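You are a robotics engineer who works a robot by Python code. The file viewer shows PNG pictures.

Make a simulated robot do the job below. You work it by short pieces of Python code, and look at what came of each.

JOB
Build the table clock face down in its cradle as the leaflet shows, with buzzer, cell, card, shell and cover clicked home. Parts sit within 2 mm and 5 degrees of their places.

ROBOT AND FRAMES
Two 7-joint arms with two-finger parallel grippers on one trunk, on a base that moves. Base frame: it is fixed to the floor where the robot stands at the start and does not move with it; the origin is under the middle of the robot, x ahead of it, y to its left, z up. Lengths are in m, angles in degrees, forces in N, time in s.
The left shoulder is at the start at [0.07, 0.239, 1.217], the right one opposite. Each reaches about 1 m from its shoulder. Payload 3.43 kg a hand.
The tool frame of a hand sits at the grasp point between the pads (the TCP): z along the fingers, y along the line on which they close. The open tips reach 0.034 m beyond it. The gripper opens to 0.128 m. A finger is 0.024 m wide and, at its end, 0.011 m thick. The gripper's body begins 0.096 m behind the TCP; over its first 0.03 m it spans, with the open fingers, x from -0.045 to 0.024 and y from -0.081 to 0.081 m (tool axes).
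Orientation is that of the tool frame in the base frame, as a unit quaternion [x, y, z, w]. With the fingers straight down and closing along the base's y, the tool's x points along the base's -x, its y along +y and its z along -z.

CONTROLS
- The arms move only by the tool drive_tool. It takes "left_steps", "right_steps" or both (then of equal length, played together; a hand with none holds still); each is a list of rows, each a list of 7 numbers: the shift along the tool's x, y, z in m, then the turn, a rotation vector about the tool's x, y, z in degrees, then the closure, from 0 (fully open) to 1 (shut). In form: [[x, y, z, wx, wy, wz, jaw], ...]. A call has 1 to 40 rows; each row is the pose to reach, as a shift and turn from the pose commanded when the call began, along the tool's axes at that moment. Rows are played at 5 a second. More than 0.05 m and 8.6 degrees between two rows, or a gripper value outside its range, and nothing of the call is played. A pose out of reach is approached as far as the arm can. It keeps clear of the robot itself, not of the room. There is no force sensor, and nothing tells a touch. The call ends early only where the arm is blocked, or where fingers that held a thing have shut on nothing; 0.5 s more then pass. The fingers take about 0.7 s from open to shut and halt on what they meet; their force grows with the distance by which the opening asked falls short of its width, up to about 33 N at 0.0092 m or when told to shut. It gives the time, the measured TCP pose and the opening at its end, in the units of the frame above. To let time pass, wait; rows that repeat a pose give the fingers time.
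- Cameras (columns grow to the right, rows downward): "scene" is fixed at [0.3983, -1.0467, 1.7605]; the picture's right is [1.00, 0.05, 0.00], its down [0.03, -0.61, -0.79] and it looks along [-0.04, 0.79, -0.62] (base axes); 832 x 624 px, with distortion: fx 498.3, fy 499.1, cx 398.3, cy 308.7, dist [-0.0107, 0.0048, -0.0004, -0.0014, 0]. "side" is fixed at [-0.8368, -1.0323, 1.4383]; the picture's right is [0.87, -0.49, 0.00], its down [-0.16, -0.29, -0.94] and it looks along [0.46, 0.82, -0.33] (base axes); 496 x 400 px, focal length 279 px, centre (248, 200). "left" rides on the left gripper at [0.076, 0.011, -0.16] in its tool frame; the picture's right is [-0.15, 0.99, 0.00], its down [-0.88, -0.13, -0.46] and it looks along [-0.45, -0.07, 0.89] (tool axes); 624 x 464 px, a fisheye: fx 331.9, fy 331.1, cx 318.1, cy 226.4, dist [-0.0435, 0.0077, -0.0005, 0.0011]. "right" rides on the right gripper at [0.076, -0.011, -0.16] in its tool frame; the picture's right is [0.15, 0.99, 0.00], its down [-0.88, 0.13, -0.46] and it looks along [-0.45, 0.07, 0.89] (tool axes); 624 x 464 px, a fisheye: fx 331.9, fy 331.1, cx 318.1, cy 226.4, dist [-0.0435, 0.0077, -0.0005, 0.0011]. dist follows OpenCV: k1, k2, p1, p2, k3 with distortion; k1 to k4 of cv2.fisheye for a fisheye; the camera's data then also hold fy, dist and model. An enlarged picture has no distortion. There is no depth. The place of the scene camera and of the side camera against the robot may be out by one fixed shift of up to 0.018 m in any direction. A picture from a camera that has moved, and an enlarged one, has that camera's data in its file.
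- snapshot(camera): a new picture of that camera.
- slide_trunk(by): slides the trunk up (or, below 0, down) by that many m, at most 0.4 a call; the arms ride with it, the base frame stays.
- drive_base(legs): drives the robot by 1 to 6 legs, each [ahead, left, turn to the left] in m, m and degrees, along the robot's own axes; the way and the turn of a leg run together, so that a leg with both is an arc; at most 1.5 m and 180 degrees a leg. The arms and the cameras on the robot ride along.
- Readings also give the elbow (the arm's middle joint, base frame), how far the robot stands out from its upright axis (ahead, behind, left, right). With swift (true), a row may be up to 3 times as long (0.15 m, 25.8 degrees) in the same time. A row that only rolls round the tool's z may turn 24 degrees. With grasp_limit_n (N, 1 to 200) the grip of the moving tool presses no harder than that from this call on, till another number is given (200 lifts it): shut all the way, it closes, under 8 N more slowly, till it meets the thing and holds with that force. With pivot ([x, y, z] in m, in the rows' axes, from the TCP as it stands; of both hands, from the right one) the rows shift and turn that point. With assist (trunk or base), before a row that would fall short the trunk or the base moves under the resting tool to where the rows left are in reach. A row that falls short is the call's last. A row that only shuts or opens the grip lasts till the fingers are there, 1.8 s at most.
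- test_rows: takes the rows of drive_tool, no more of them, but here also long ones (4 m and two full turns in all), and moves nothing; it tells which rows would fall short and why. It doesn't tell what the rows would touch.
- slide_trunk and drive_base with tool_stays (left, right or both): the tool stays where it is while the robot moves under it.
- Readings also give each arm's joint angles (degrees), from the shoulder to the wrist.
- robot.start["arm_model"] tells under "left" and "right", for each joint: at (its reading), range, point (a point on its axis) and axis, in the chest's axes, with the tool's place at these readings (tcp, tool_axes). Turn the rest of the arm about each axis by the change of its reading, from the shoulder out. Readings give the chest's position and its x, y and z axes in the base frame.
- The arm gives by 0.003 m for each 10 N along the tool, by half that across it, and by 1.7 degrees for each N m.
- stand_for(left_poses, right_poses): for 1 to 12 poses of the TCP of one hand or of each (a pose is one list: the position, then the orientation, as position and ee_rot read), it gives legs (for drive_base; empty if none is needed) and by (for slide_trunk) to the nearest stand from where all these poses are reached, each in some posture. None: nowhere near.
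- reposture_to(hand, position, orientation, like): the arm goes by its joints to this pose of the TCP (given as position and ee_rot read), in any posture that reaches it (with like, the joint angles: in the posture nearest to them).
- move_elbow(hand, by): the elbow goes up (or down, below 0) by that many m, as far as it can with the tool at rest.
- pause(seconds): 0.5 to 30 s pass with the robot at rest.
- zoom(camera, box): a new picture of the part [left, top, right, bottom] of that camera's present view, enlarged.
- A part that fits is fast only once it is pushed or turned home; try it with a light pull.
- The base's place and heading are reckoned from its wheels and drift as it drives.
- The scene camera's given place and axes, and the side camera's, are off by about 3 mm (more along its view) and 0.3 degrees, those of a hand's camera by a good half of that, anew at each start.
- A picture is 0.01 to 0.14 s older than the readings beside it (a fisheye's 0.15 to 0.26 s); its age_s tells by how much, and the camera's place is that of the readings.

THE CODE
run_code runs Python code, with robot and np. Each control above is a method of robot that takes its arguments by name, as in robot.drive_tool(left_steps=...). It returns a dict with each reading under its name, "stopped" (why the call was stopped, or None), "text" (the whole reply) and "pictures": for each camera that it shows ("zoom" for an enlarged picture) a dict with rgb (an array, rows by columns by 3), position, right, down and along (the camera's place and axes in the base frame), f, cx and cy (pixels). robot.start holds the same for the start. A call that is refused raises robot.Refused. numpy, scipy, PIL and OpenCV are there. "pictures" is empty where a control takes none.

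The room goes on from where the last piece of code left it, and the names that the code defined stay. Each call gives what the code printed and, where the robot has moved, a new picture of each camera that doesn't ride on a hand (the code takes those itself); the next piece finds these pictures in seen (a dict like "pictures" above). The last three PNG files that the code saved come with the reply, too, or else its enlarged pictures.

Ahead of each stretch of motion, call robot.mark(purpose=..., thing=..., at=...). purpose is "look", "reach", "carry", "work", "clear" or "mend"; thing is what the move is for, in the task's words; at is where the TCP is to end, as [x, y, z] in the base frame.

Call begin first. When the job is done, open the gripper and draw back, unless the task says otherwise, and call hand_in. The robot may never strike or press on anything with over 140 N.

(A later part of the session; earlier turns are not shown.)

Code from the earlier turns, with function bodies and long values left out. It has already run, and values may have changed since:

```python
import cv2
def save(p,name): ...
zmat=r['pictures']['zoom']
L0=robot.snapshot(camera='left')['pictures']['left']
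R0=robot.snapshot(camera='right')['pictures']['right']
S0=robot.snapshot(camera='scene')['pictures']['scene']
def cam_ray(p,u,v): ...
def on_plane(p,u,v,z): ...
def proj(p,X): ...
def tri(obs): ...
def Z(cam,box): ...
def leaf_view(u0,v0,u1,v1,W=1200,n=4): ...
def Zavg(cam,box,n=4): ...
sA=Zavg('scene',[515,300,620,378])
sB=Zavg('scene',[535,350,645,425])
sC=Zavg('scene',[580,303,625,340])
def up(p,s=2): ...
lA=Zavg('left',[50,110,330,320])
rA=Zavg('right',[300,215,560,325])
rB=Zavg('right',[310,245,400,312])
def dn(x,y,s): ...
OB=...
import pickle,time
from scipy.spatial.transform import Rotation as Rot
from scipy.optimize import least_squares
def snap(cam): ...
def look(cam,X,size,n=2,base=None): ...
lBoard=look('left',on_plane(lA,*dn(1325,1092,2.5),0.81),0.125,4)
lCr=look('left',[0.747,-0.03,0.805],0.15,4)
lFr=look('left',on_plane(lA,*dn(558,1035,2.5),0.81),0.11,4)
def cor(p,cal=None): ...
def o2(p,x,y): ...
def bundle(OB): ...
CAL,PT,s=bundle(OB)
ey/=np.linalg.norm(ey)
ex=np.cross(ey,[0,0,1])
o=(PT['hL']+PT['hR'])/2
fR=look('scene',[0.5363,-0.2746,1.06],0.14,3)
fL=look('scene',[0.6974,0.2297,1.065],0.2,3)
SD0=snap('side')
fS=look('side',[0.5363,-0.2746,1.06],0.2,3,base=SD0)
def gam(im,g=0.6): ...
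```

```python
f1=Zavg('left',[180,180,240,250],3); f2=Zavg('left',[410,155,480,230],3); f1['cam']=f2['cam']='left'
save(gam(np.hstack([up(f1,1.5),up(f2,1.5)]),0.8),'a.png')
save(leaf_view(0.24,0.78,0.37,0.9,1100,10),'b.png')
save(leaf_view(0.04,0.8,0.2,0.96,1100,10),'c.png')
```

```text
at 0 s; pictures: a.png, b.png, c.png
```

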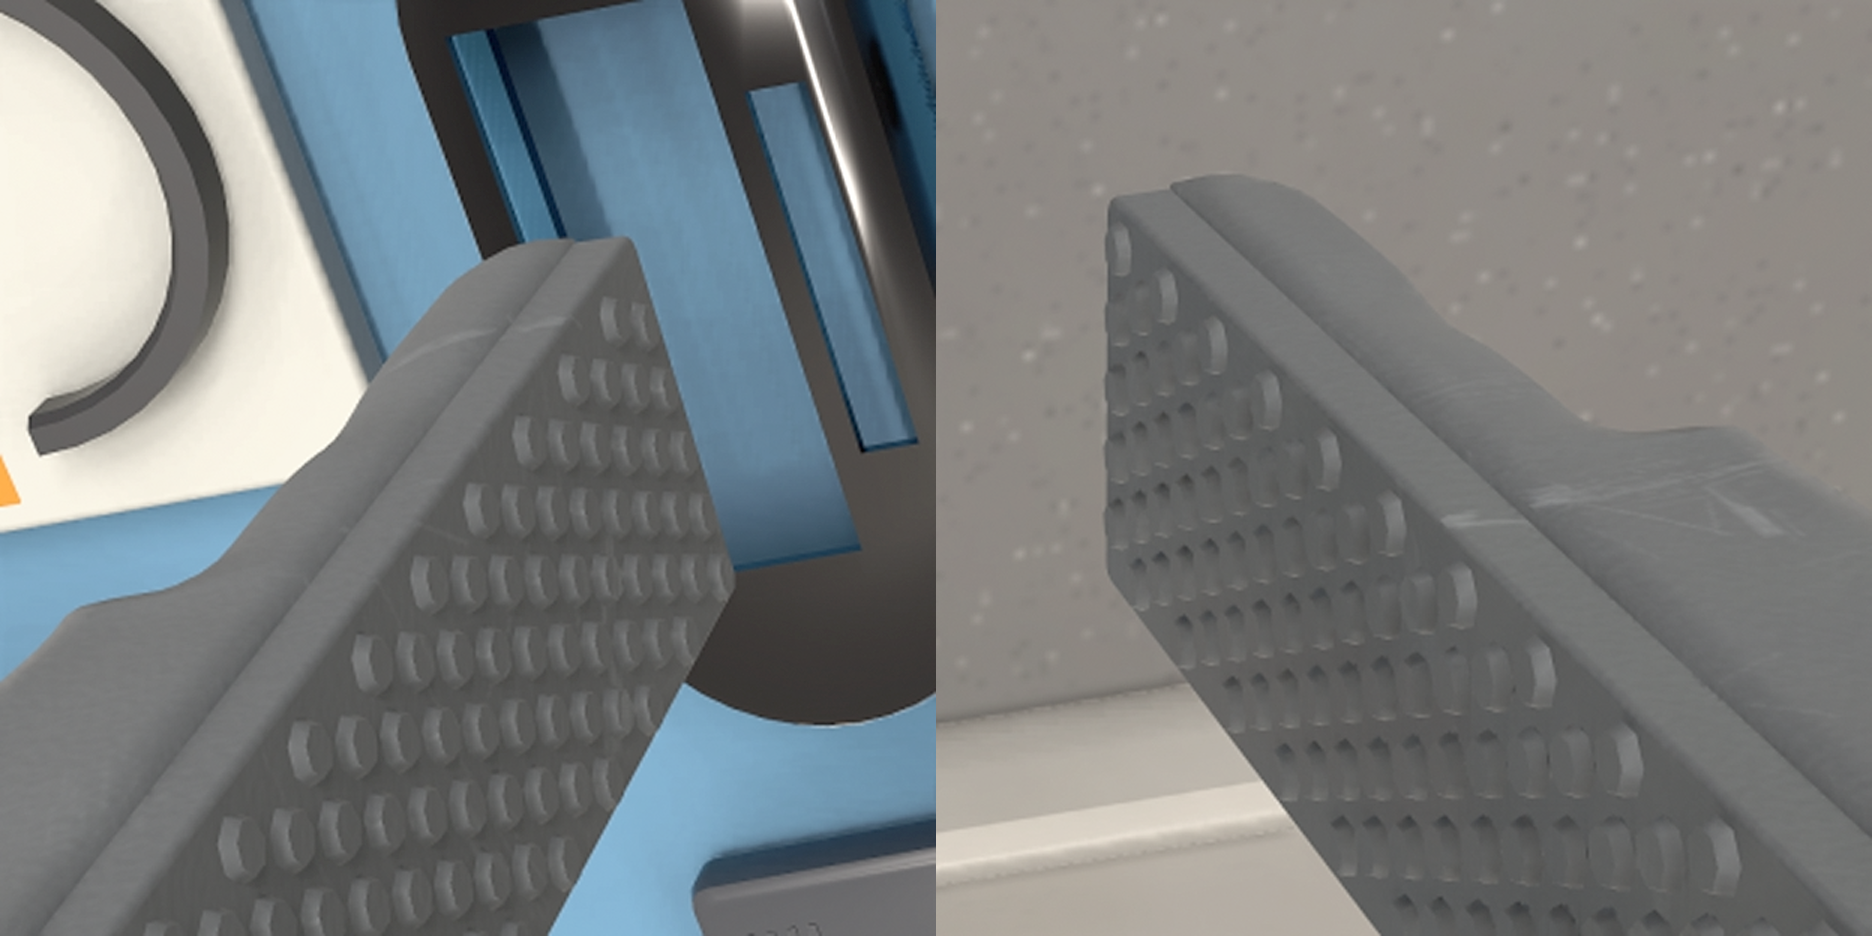

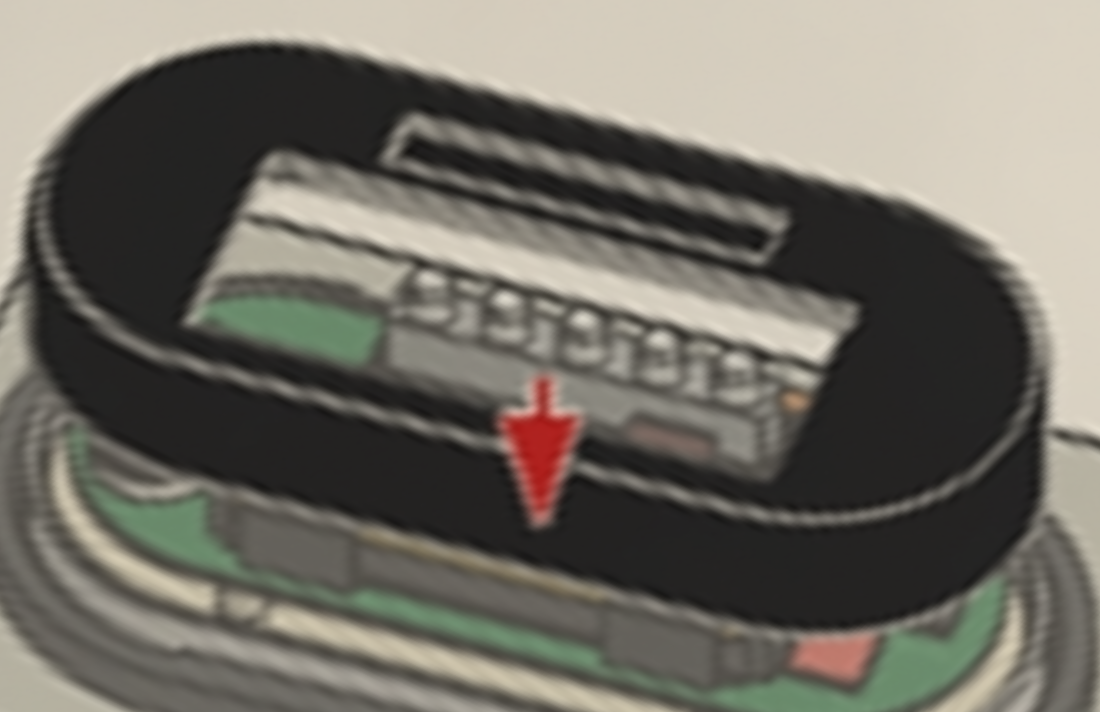

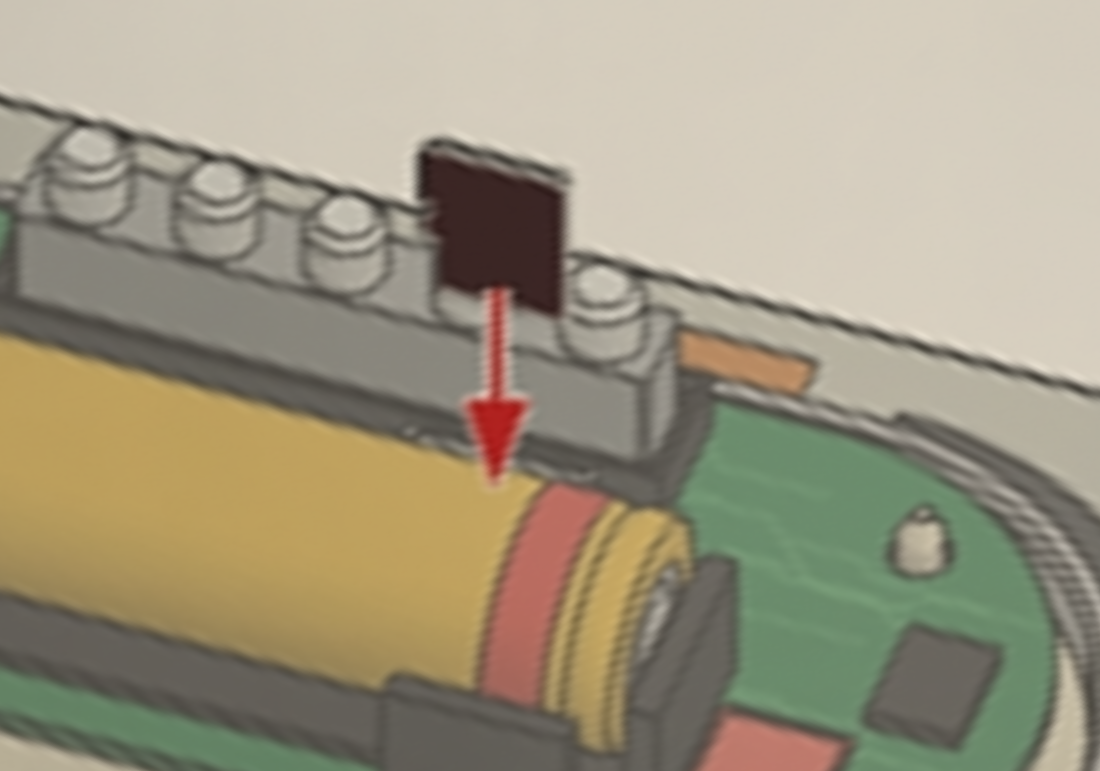

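```python
st=robot.start
r=robot.snapshot(camera='left'); print(r.keys()); print(r['text'])
def toolpose(r,h): return np.array(r[h+'_position']),Rot.from_quat(r[h+'_ee_rot']).as_matrix()
def to_tool(p,T):
    t,R=T; q=dict(p); q['position']=R.T@(p['position']-t)
    for k in ('right','down','along'): q[k]=R.T@p[k]
    return q
TL0=toolpose(st,'left'); TR0=toolpose(st,'right'); print(st['left_ee_rot'],st['left_position'])
for nm,p,T in (('l',L0,TL0),('r',R0,TR0)):
    q=to_tool(p,T); print(nm,q['position'],q['right'],q['down'],q['along'])
for use in (lambda p:p,cor):
    for p,u,v in ((f1,631,238),(f1,737,585),(f2,174,197),(f2,172,578)):
        print(on_plane(to_tool(use(p),TL0),*dn(u,v,1.5),0.034)*1e3)
print(proj(cor(fL),[TL0[0]+TL0[1]@np.array([x,0.064,0.034]) for x in (0.012,-0.012)])*1.5+.25)
def ortho(p,c,z,size,res,yaw=0,grid=0.01):
    # top view: up = +x(yawed), left = +y
    q=cor(p); sx,sy=(size,size) if np.isscalar(size) else size
    H=int(round(sx/res)); W=int(round(sy/res)); a=np.radians(yaw); ex=np.array([np.cos(a),np.sin(a),0]); ey=np.array([-np.sin(a),np.cos(a),0])
    jj,ii=np.meshgrid(np.arange(W),np.arange(H))
    X=np.array([c[0],c[1],z])+((H/2-ii)*res)[...,None]*ex+((W/2-jj)*res)[...,None]*ey
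    m=proj(q,X).astype(np.float32); im=cv2.remap(q['rgb'],m[...,0],m[...,1],cv2.INTER_CUBIC)
    if grid:
        ov=im.copy()
        for k in range(-int(sx/2/grid),int(sx/2/grid)+1):
            i=int(round(H/2-k*grid/res)); cv2.line(ov,(0,i),(W,i),(255,0,0) if k==0 else (255,255,0),1)
        for k in range(-int(sy/2/grid),int(sy/2/grid)+1):
            j=int(round(W/2-k*grid/res)); cv2.line(ov,(j,0),(j,H),(255,0,0) if k==0 else (255,255,0),1)
        im=cv2.addWeighted(im,0.7,ov,0.3,0)
    return im
save(ortho(zmat,[0.83,-0.03],0.808,(0.32,0.46),0.0003,0,0.02),'a.png')
```

```text
dict_keys(['stopped', 'text', 'taken', 'pictures'])
taken
[0.0, 1.0, 0.0, -0.001] [0.6974, 0.2297, 1.0603]
l [ 0.0769  0.0106 -0.1575] [-0.1463  0.9892 -0.0006] [-0.8802 -0.1304 -0.4564] [-0.4516 -0.0663  0.8898]
r [ 0.0754 -0.0118 -0.1595] [ 0.1466  0.9892 -0.    ] [-0.8794  0.1302 -0.458 ] [-0.4531  0.0672  0.8889]
[ 12.1302 -60.4467  34.    ]
[-10.9077 -60.3946  34.    ]
[12.123  66.9679 34.    ]
[-11.1673  66.9387  34.    ]
[ 11.1987 -62.2007  34.    ]
[-12.0492 -62.0908  34.    ]
[11.6233 66.3078 34.    ]
[-11.8167  66.3166  34.    ]
[[453.9617 496.4593]
 [603.4372 500.0295]]
at 0 s; pictures: a.png
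```

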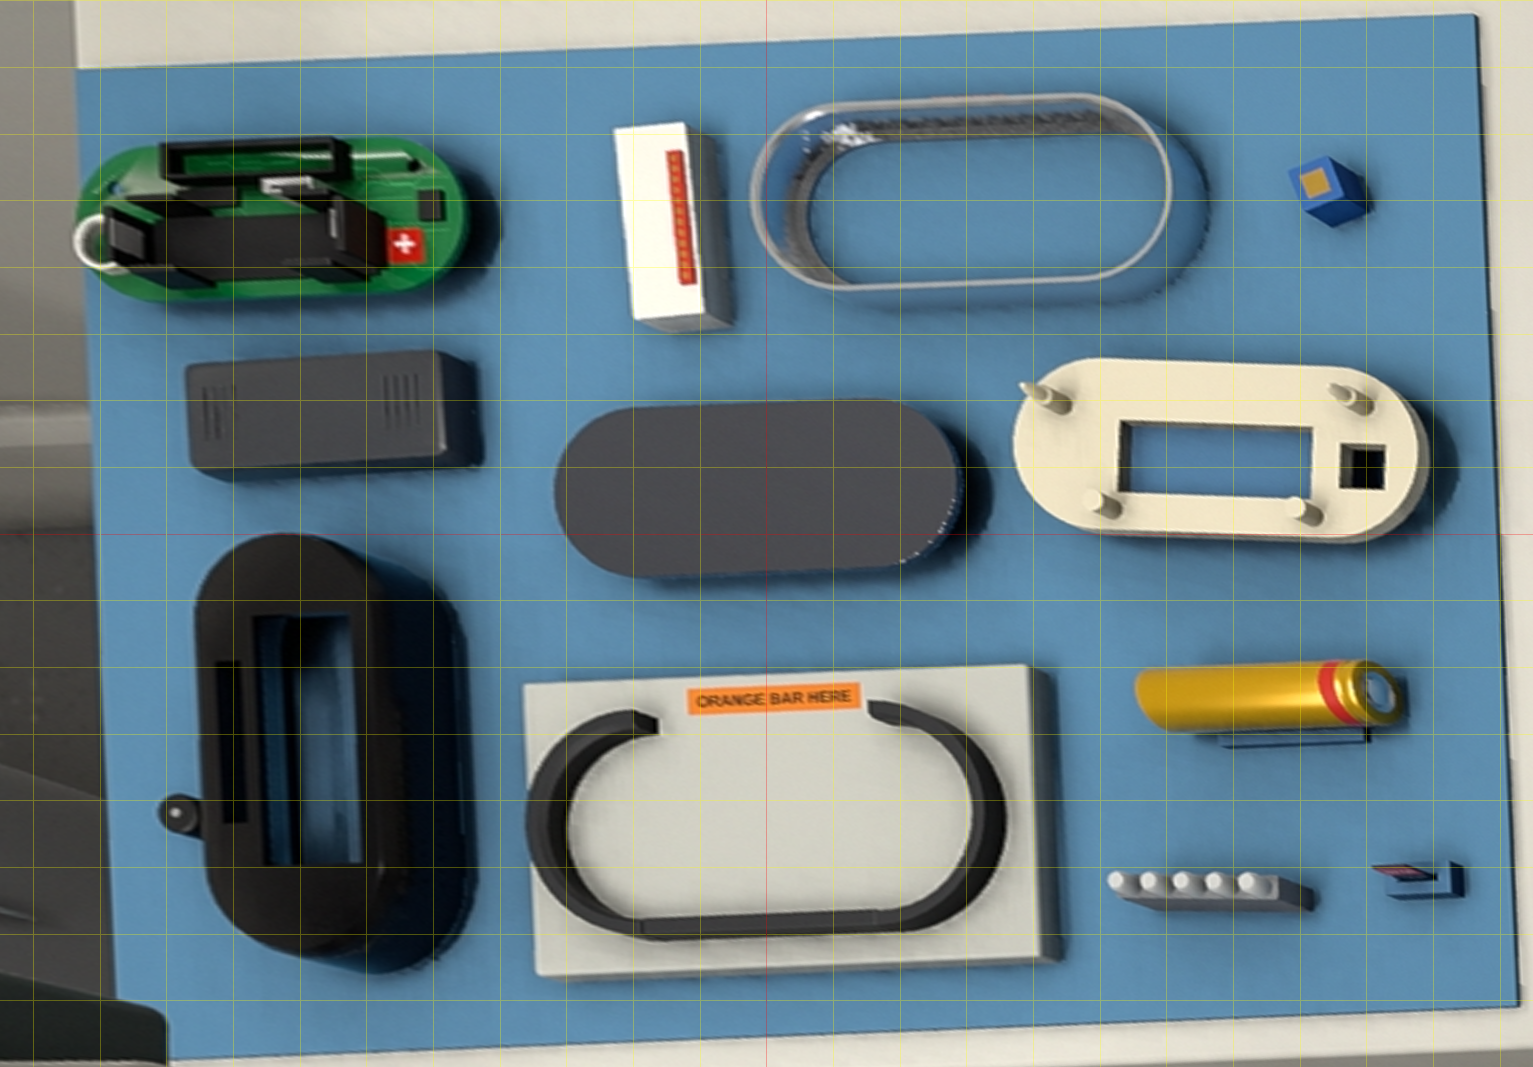

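```python
lSh=look('left',[0.762,0.095,0.81],0.15,3); lCov=look('left',[0.866,0.095,0.805],0.1,3); lKey=look('left',[0.745,-0.18,0.805],0.1,3)
lBuz=look('left',[0.746,0.145,0.805],0.06,3); lDis=look('left',[0.925,0.0,0.805],0.08,3)
rCard=look('right',[0.724,-0.205,0.805],0.08,4)
SC={}
for k,(x,y) in dict(cradle=(0.747,-0.031),bezel=(0.931,-0.09),lens=(0.843,-0.028),frame=(0.855,-0.168),disp=(0.92,0.002),cube=(0.934,-0.197),board=(0.924,0.119),buz=(0.746,0.145),key=(0.723,-0.19),cell=(0.782,-0.18),shell=(0.762,0.095),cover=(0.866,0.097)).items():
    SC[k]=look('scene',[x,y,0.808],0.2,4)
def saveall():
    d={k:v for k,v in globals().items() if isinstance(v,(dict,list,np.ndarray,tuple)) and not k.startswith('_') and k not in('seen',)}
    ok={}
    for k,v in d.items():
        try: pickle.dumps(v); ok[k]=v
        except Exception: pass
    pickle.dump(ok,open('state.pkl','wb'))
save(np.hstack([up(lSh,1.5),up(lCov,1.5)]),'a.png'); save(np.hstack([up(lKey,1.5),up(rCard,1.5)]),'b.png'); save(up(SC['bezel'],2),'c.png')
```

```text
at 0 s; pictures: a.png, b.png, c.png
```

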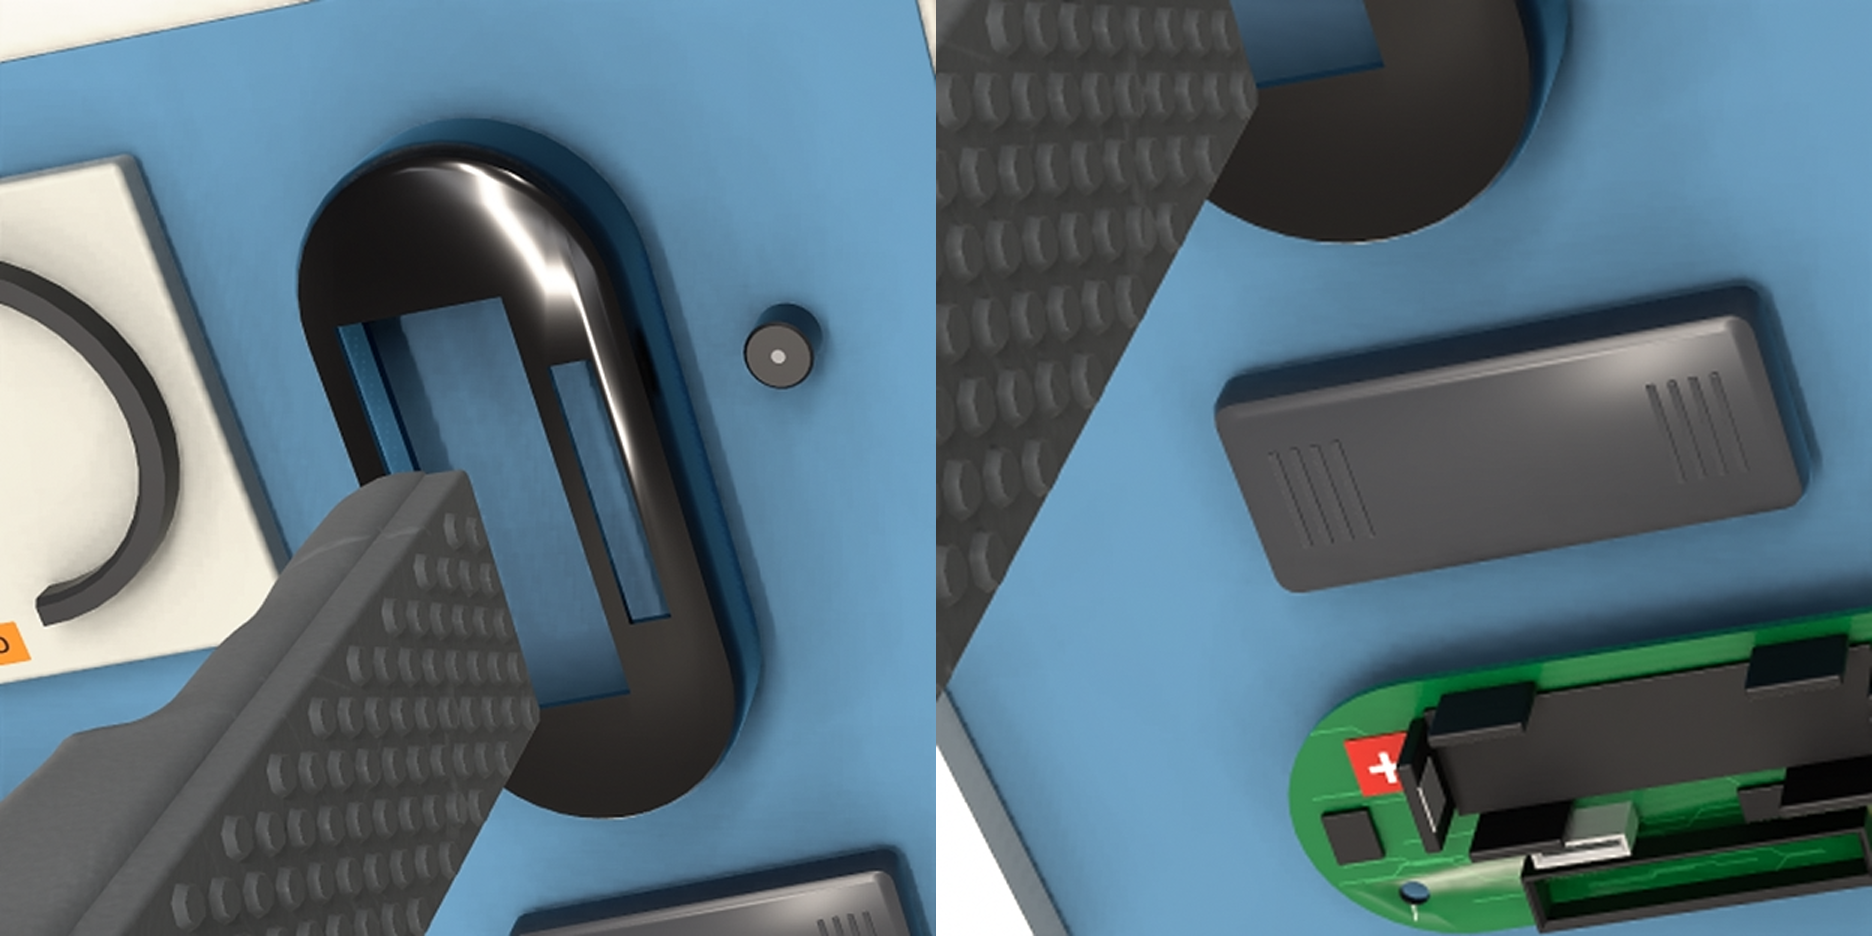

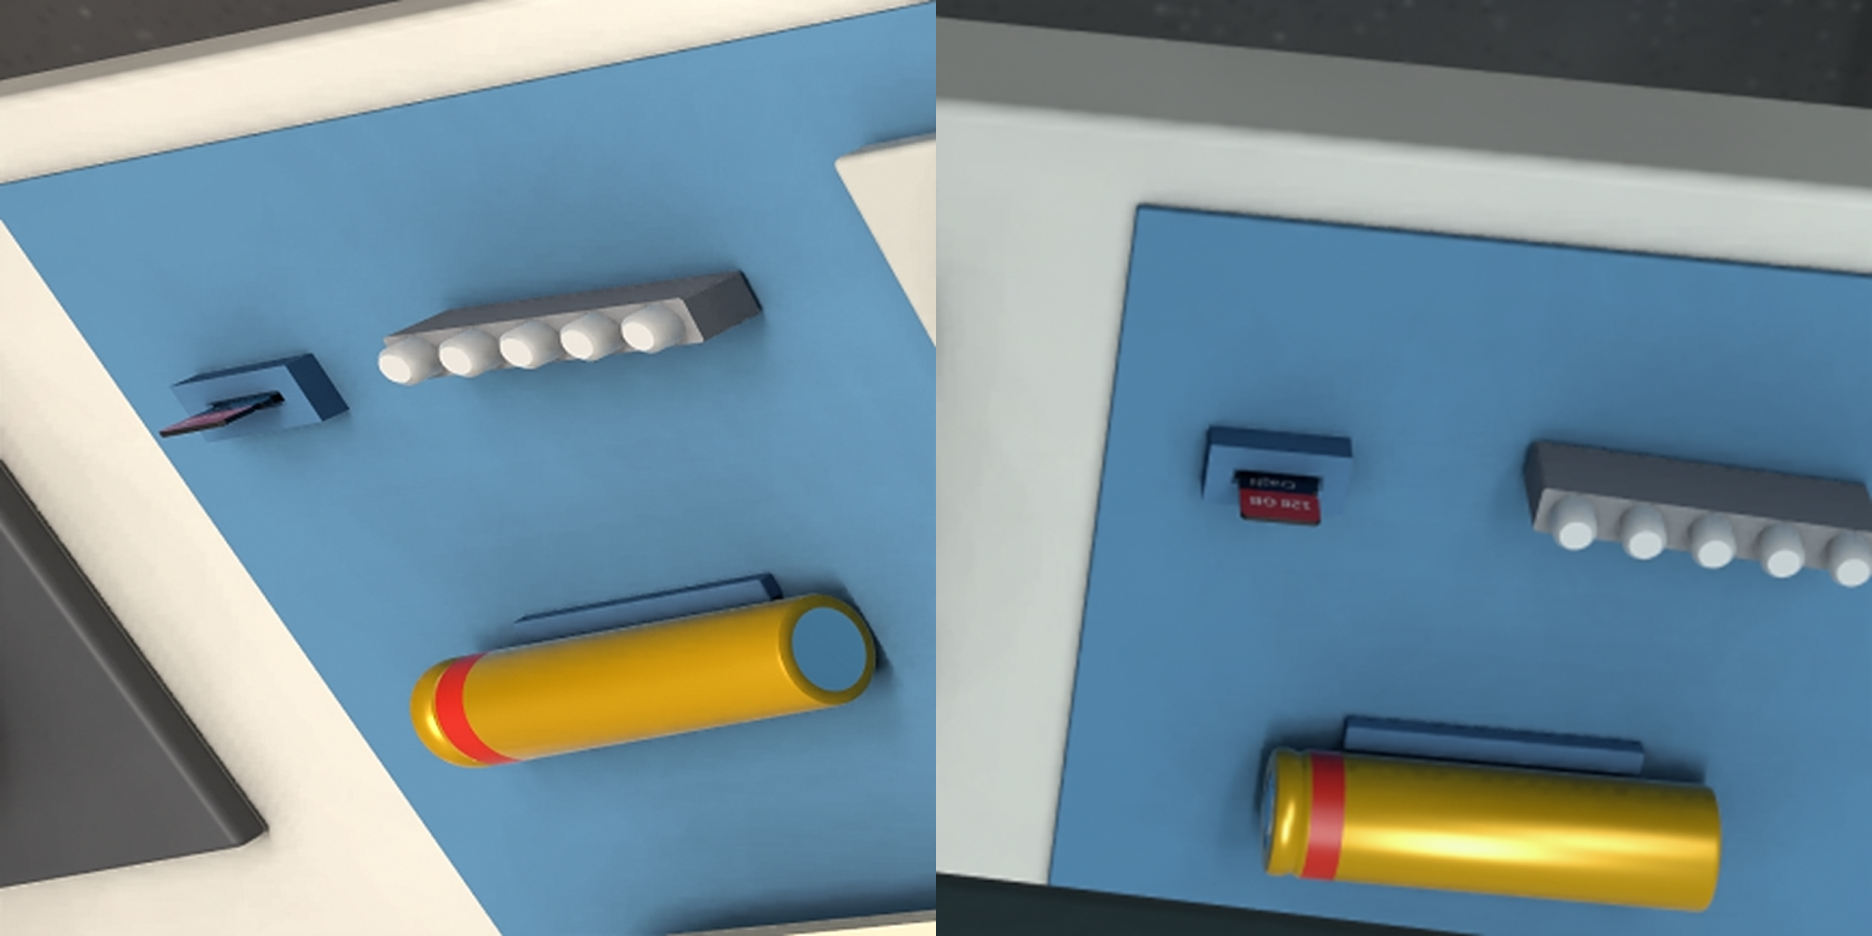

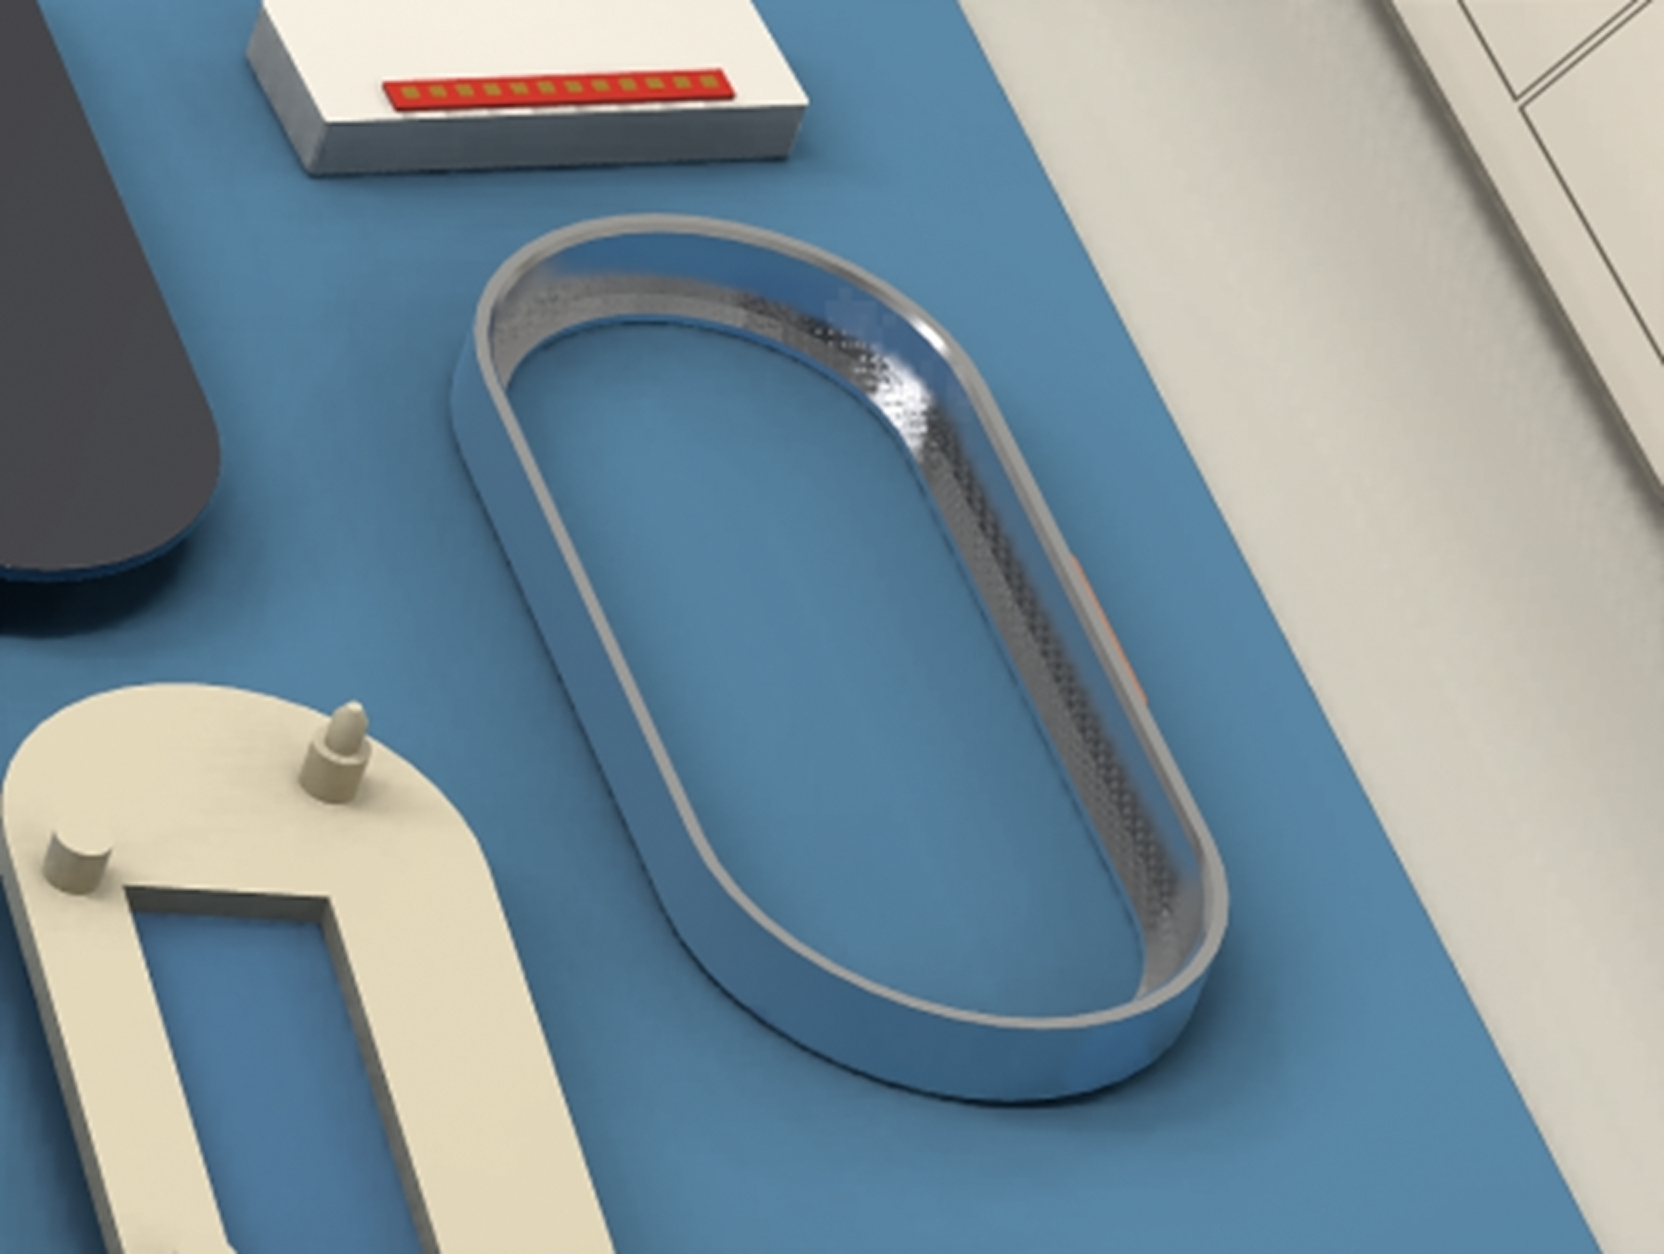

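```python
AM=robot.start['arm_model']
def fk(h,q):
    m=AM[h]; R=np.eye(3); t=np.zeros(3); pts=[]
    for i in range(7):
        p=np.array(m['point'][i]); a=np.array(m['axis'][i]); a=a/np.linalg.norm(a)
        pts.append(R@p+t)
        Ri=Rot.from_rotvec(a*np.radians(q[i]-m['at'][i])).as_matrix()
        t=R@(p-Ri@p)+t; R=R@Ri
    return R@np.array(m['tcp'])+t, R@np.array(m['tool_axes']).T, np.array(pts)
def ik(h,pos,R,chest,q0):
    cp,cR=chest; p=cR.T@(np.array(pos)-cp); Rr=cR.T@R; rg=np.array(AM[h]['range'])
    def f(q):
        t,Rq,_=fk(h,q); return np.r_[(t-p)*1000,Rot.from_matrix(Rq@Rr.T).as_rotvec()*300,(q-q0)*0.02]
    s=least_squares(f,np.clip(q0,rg[:,0]+1,rg[:,1]-1),bounds=(rg[:,0],rg[:,1]))
    return s.x,np.linalg.norm(s.fun[:6]),fk(h,s.x)[2]@cR.T+cp
def Rz(a): return Rot.from_euler('z',a,degrees=True).as_matrix()
def Ry(a): return Rot.from_euler('y',a,degrees=True).as_matrix()
def Rx(a): return Rot.from_euler('x',a,degrees=True).as_matrix()
RD=np.diag([-1.,1,-1])
def Rdown(yaw,tilt=0): return Rz(yaw)@Ry(-tilt)@RD   # tilt>0: fingers point away from the camera side
print(Rdown(0,40))
chest=(np.array([0.16,-0.10,1.2178])+Rz(-25)@[0.0055,0,0],Rz(-25))
q=np.array(AM['left']['at'])
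for nm,p,R in [('bez',(0.931,-0.09,0.835),Rdown(92)),('cr',(0.747,-0.03,0.85),Rdown(92)),('cube',(0.934,-0.197,0.835),Rdown(110)),('disp',(0.92,0,0.835),Rdown(2)),('board',(0.924,0.12,0.84),Rdown(92)),('buz',(0.746,0.145,0.835),Rdown(92)),('shell',(0.762,0.095,0.84),Rdown(182)),('card',(0.723,-0.22,0.84),Rdown(92)),('cardT',(0.72,-0.22,0.84),Rdown(2,35)),('cardB',(0.72,-0.22,0.84),Rdown(2,-35)),('crT',(0.75,-0.05,0.87),Rdown(2,35)),('crB',(0.75,-0.05,0.87),Rdown(2,-35))]:
    q1,e,P=ik('left',p,R,chest,q); print(nm,q1.round(0),round(e,1),P[3])
q=np.array(AM['right']['at'])
def obs_pose(az,el,dist,tgt=(0.747,-0.04,0.825),off=15):
    d=Rz(az)@np.array([np.cos(np.radians(el)),0,-np.sin(np.radians(el))]); c=np.array(tgt)-d*dist
    R=Rdown(az,90-el-off); return c-R@np.array([0.076,-0.011,-0.16]),R,c
for az in (0,15,30):
  for el in (10,22):
    p,R,c=obs_pose(az,el,0.37); q1,e,P=ik('right',p,R,chest,q); print(az,el,p,c,q1.round(0),round(e,1),'elb',P[3],'wr',P[5],'wr chest',chest[1].T@(P[5]-chest[0]))
```

```text
[[-0.766   0.      0.6428]
 [ 0.      1.      0.    ]
 [-0.6428  0.     -0.766 ]]
bez [  70.   40.  -77.   75. -105.   85.  -29.] 0.0 [0.7293 0.1792 1.1057]
cr [  63.   57.  -77.  118. -107.   88.   -4.] 0.0 [0.681  0.3009 1.107 ]
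cube [  71.   27.  -76.   63. -107.   87.  -10.] 0.0 [0.7372 0.0766 1.0981]
disp [  72.   52.  -84.   83. -100.   80. -122.] 0.0 [0.7101 0.2579 1.133 ]
board [ 70.  63. -83.  84. -98.  79. -42.] 0.0 [0.6706 0.3326 1.1464]
buz [  68.   80.  -91.  119. -105.   73.  -22.] 0.0 [0.5891 0.4243 1.1792]
shell [  97.   26. -147.  144. -138.   81. -172.] 280.1 [0.7538 0.0758 1.2404]
card [  58.   30.  -69.  105. -115.  101.    5.] 0.0 [0.7089 0.1143 1.0274]
cardT [  62.   27.  -89.  120. -149.  108.  -67.] 0.0 [0.7124 0.0884 1.0328]
cardB [  69.   29.  -82.   78.  -74.   93. -105.] 0.0 [0.732  0.096  1.0811]
crT [  60.   53.  -85.  136. -149.  101.  -74.] 0.0 [0.6854 0.2756 1.0793]
crB [  71.   49.  -84.   89.  -70.   95. -114.] 0.0 [0.7149 0.2407 1.1229]
0 10 [ 0.5597 -0.029   0.8905] [ 0.3826 -0.04    0.8892] [  75.  -23. -120.  122. -164.  113.  -58.] 35.5 elb [ 0.5369 -0.3262  1.1068] wr [ 0.366  -0.0479  1.019 ] wr chest [ 0.1592  0.1342 -0.1988]
0 22 [ 0.5775 -0.029   0.928 ] [ 0.4039 -0.04    0.9636] [  76.  -23. -111.  121. -155.  111.  -64.] 0.0 elb [ 0.5399 -0.3278  1.1183] wr [ 0.389  -0.0291  1.0701] wr chest [ 0.1721  0.1611 -0.1477]
15 10 [ 0.5633 -0.0778  0.8905] [ 0.395  -0.1343  0.8892] [  91.  -23. -129.  131. -164.   99.  -48.] 36.1 elb [ 0.5519 -0.3361  1.2074] wr [ 0.3688 -0.1181  1.025 ] wr chest [ 0.1913  0.0718 -0.1928]
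15 22 [ 0.5804 -0.0733  0.928 ] [ 0.4156 -0.1288  0.9636] [  76.   -9. -110.  131. -164.   98.  -79.] 0.0 elb [ 0.5289 -0.4317  1.1083] wr [ 0.3984 -0.1221  1.0701] wr chest [ 0.2199  0.0807 -0.1477]
30 10 [ 0.5793 -0.1241  0.8905] [ 0.4314 -0.2222  0.8892] [  12.   11.  -54.  133. -164.   65. -172.] 35.0 elb [ 0.1988 -0.4408  0.8064] wr [ 0.4156 -0.264   0.9963] wr chest [ 0.2955 -0.0406 -0.2215]
30 22 [ 0.5947 -0.1152  0.928 ] [ 0.4499 -0.2115  0.9636] [  63.   10.  -95.  134. -164.   80. -113.] 4.3 elb [ 0.4489 -0.5437  1.0208] wr [ 0.4345 -0.21    1.0739] wr chest [ 0.2898  0.0163 -0.1439]
at 0 s; pictures: none, as the robot has not moved
```

```python
RCt=to_tool(R0,TR0); RCt['position']=np.array([0.076,-0.011,-0.16])
def cam_at(Ct,p,R):
    q=dict(Ct); q['position']=p+R@Ct['position']
    for k in ('right','down','along'): q[k]=R@Ct[k]
    return q
def obs2(az,el,dist,rel,tilt,tgt=(0.747,-0.035,0.825)):
    d=Rz(az)@np.array([np.cos(np.radians(el)),0,-np.sin(np.radians(el))]); c=np.array(tgt)-d*dist
    R=Rz(az)@Ry(-tilt)@Rz(-rel)@RD; return c-R@RCt['position'],R,c
im=R0['rgb'].copy(); sc=S0['rgb'].copy()
box=np.array([[0.705,-0.11,0.8],[0.79,-0.105,0.8],[0.787,0.045,0.8],[0.7,0.04,0.8],[0.747,-0.03,0.88],[0.723,-0.22,0.81]])
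cols=[(255,0,0),(0,255,0),(0,0,255),(255,255,0)]
for col,a in zip(cols,[(20,20,0.34,70,35),(20,20,0.34,60,45),(10,20,0.32,70,35),(30,20,0.36,70,35)]):
    p,R,c=obs2(*a); q1,e,P=ik('right',p,R,chest,q)
    tips=[p+R@[0,s*0.075,0.034] for s in(1,-1)]
    print(a,p,c,q1.round(0),round(e,1),'elb',P[3],'wr',P[5],'wr chest',chest[1].T@(P[5]-chest[0]),'tip',tips[0],'rot',np.degrees(Rot.from_matrix(R@Rdown(-25).T).magnitude()))
    uv=proj(cam_at(RCt,p,R),box).astype(np.int32); cv2.polylines(im,[uv[:4]],True,col,1)
    for u in uv[4:]: cv2.circle(im,tuple(map(int,u)),3,col,1)
    cv2.polylines(sc,[proj(cor(S0),np.r_[P[[1,3,5]],[p]]).astype(np.int32)],False,col,3)
save(up(im,1.5),'a.png'); save(sc,'b.png')
```

```text
(20, 20, 0.34, 70, 35) [ 0.5841 -0.1663  0.8311] [ 0.4468 -0.1443  0.9413] [  51.   12.  -90.  127. -157.   89.  -49.] 0.0 elb [ 0.4006 -0.5385  0.9534] wr [ 0.4569 -0.2126  1.0244] wr chest [ 0.3112  0.0234 -0.1934] tip [ 0.6479 -0.1158  0.8436] rot 42.78296394509165
(20, 20, 0.34, 60, 45) [ 0.6053 -0.1508  0.8618] [ 0.4468 -0.1443  0.9413] [  63.   10. -101.  128. -164.   82.  -45.] 0.1 elb [ 0.4456 -0.5459  1.0176] wr [ 0.4485 -0.2079  1.0287] wr chest [ 0.3016  0.0241 -0.1891] tip [ 0.6582 -0.0916  0.8836] rot 47.31068112772261
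(10, 20, 0.32, 70, 35) [ 0.5823 -0.1327  0.8242] [ 0.4509 -0.0872  0.9344] [  50.    4.  -93.  123. -162.   97.  -37.] 0.0 elb [ 0.4222 -0.4853  0.9438] wr [ 0.449  -0.1563  1.0175] wr chest [ 0.2802  0.0711 -0.2003] tip [ 0.6539 -0.0941  0.8368] rot 49.10634693329494
(30, 20, 0.36, 70, 35) [ 0.5931 -0.202   0.8379] [ 0.454  -0.2041  0.9481] [  54.   19.  -87.  127. -149.   79.  -62.] 0.0 elb [ 0.3801 -0.5892  0.9752] wr [ 0.4759 -0.2697  1.0312] wr chest [ 0.3525 -0.0203 -0.1866] tip [ 0.6472 -0.1411  0.8505] rot 37.98620216485716
at 0 s; pictures: a.png, b.png
```

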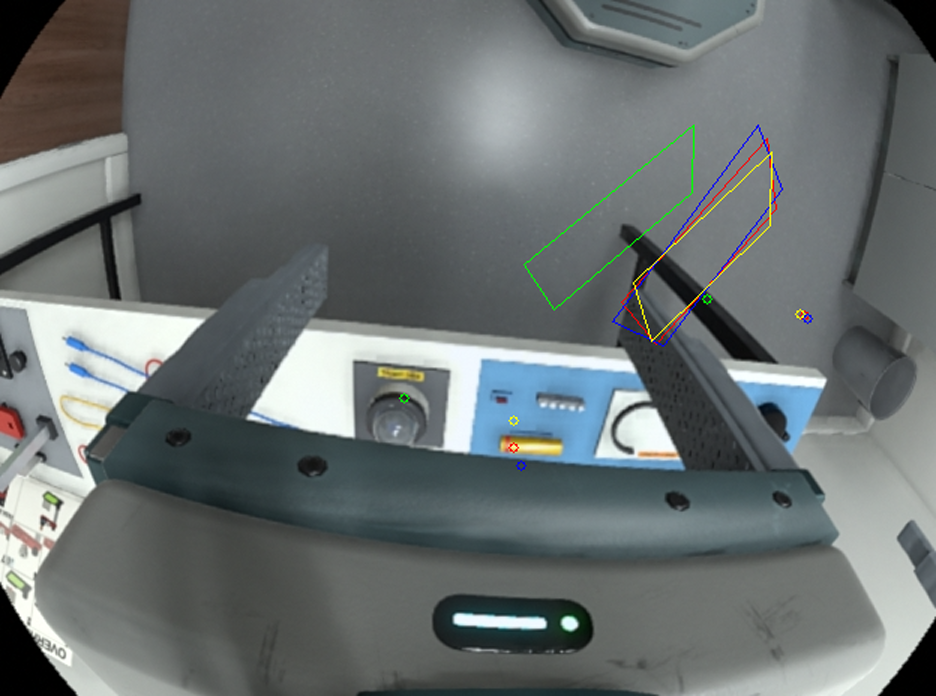

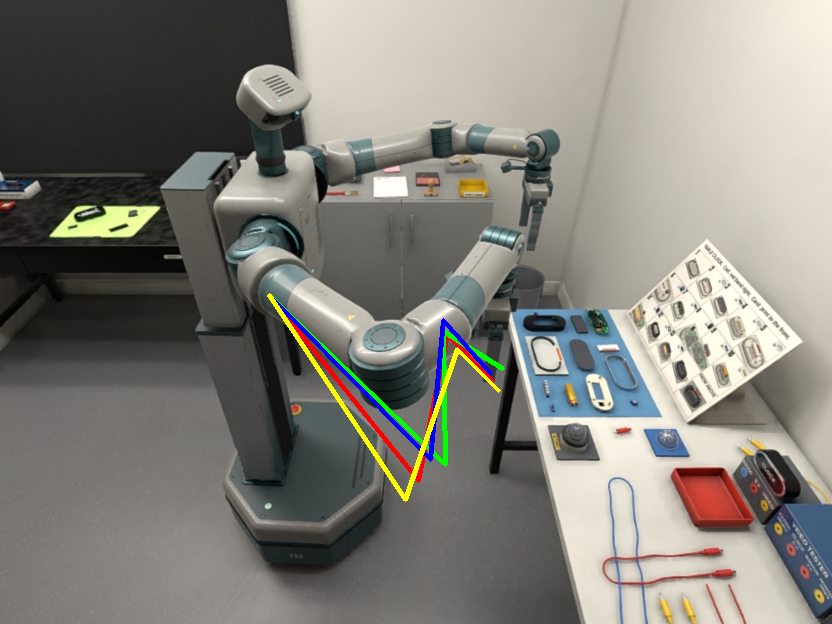

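```python
LOG=[]
def brief(r):
    print('t',r['time'],'stopped',r['stopped'])
    for h in ('left','right'): print(h,r[h+'_position'],r[h+'_ee_rot'],r[h+'_gripper_width'],r[h+'_joint angles'])
def record(r):
    global ST,CL,CR
    ST=r; CL=snap('left'); CR=snap('right')
    LOG.append(({k:v for k,v in r.items() if k!='pictures'},{k:v for k,v in CL.items() if k!='rgb'},{k:v for k,v in CR.items() if k!='rgb'}))
record(robot.start)
robot.mark(purpose='reach',thing='front ring of the clock',at=[0.888,-0.187,1.06])
r=robot.drive_base(legs=[[0.179,-0.0635,-25]])
print(r['text']); record(r)
for h,c in (('left',CL),('right',CR)):
    q=to_tool(c,toolpose(r,h)); print(h,q['position'],q['right'],q['down'],q['along'])
save(np.hstack([CL['rgb'],CR['rgb']]),'a.png')
```

```text
time: 2.5
left_position: [0.89, -0.1837, 1.0601]
left_ee_rot: [0.212, 0.977, 0.0, -0.001]
left_gripper_width: 0.128
left_joint angles: [91.7, 33.7, -79.8, 81.0, -90.5, 101.2, -132.6]
left_elbow: [0.7533, 0.1213, 1.2352]
right_position: [0.5341, -0.576, 1.0545]
right_ee_rot: [0.214, 0.977, 0.001, 0.0]
right_gripper_width: 0.128
right_joint angles: [101.5, 52.7, -92.7, 115.8, -81.1, 92.7, -116.8]
right_elbow: [0.2457, -0.7574, 1.2733]
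trunk travel left (down, up): [-0.697, 0.243]
robot x, y, heading: [0.1633, -0.1043, -24.5]
stands out: [0.752, 0.299, 0.53, 0.632]
chest position: [0.1657, -0.1043, 1.2153]
chest axes: [[0.9093, -0.4162, -0.0041], [0.4162, 0.9093, 0.0001], [0.0036, -0.0018, 1.0]]
left [ 0.0758  0.0107 -0.1591] [-0.1483  0.9889 -0.0005] [-0.8804 -0.1322 -0.4556] [-0.4506 -0.0671  0.8901]
right [ 0.0758 -0.0111 -0.1602] [0.1484 0.9889 0.0015] [-0.8809  0.133  -0.4543] [-0.4494  0.0662  0.8908]
at 2 s; pictures: scene, side, a.png
```

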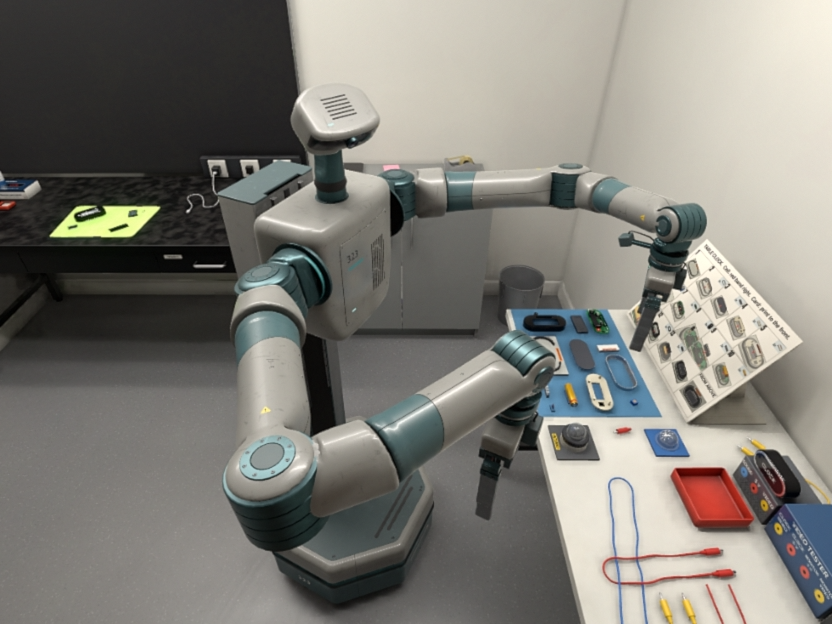

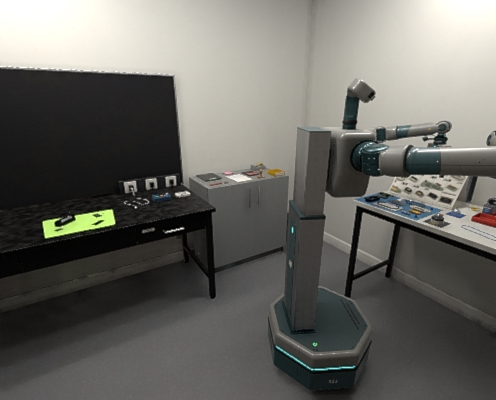

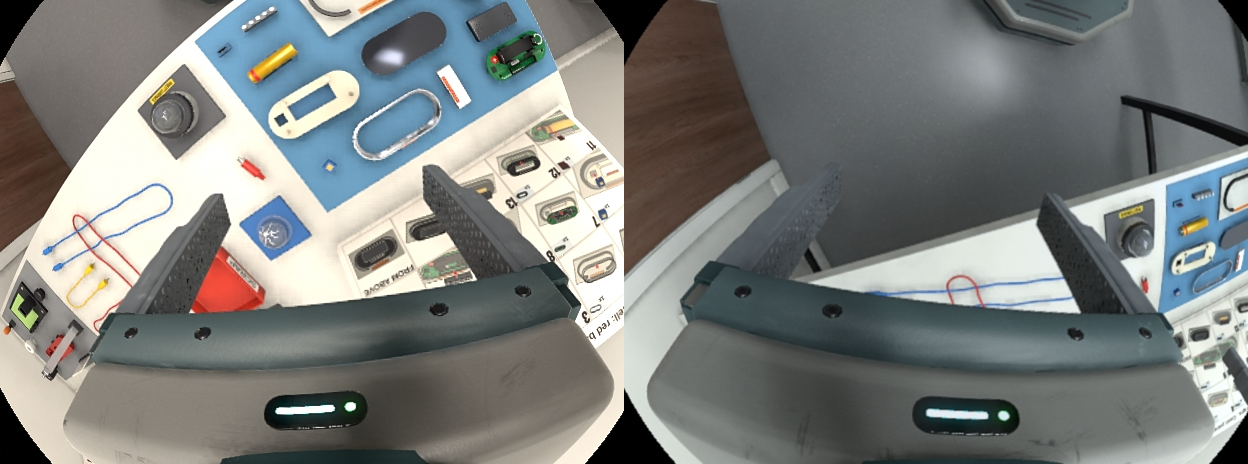

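```python
V1={}
for k,(x,y,s) in dict(bezel=(0.931,-0.09,0.15),lens=(0.843,-0.028,0.14),frame=(0.855,-0.168,0.14),disp=(0.92,0.002,0.08),cube=(0.934,-0.197,0.07),board=(0.924,0.119,0.12),key=(0.723,-0.19,0.1),cell=(0.782,-0.18,0.09),cover=(0.866,0.097,0.09),cradle=(0.77,-0.07,0.12)).items():
    V1[k]=look('left',[x,y,0.808],s,3,CL)
V1['all']=Zavg('left',[190,0,560,215],2); V1['all']['cam']='left'
CL1=CL
save(np.hstack([up(V1['bezel'],1.5),up(V1['frame'],1.5)]),'a.png'); save(np.hstack([up(V1['board'],1.5),up(V1['key'],1.5)]),'b.png'); save(np.vstack([np.hstack([V1[k]['rgb'] for k in ('disp','cube','lens')]),np.hstack([V1[k]['rgb'] for k in ('cell','cover','cradle')])]),'c.png')
```

```text
at 2 s; pictures: a.png, b.png, c.png
```

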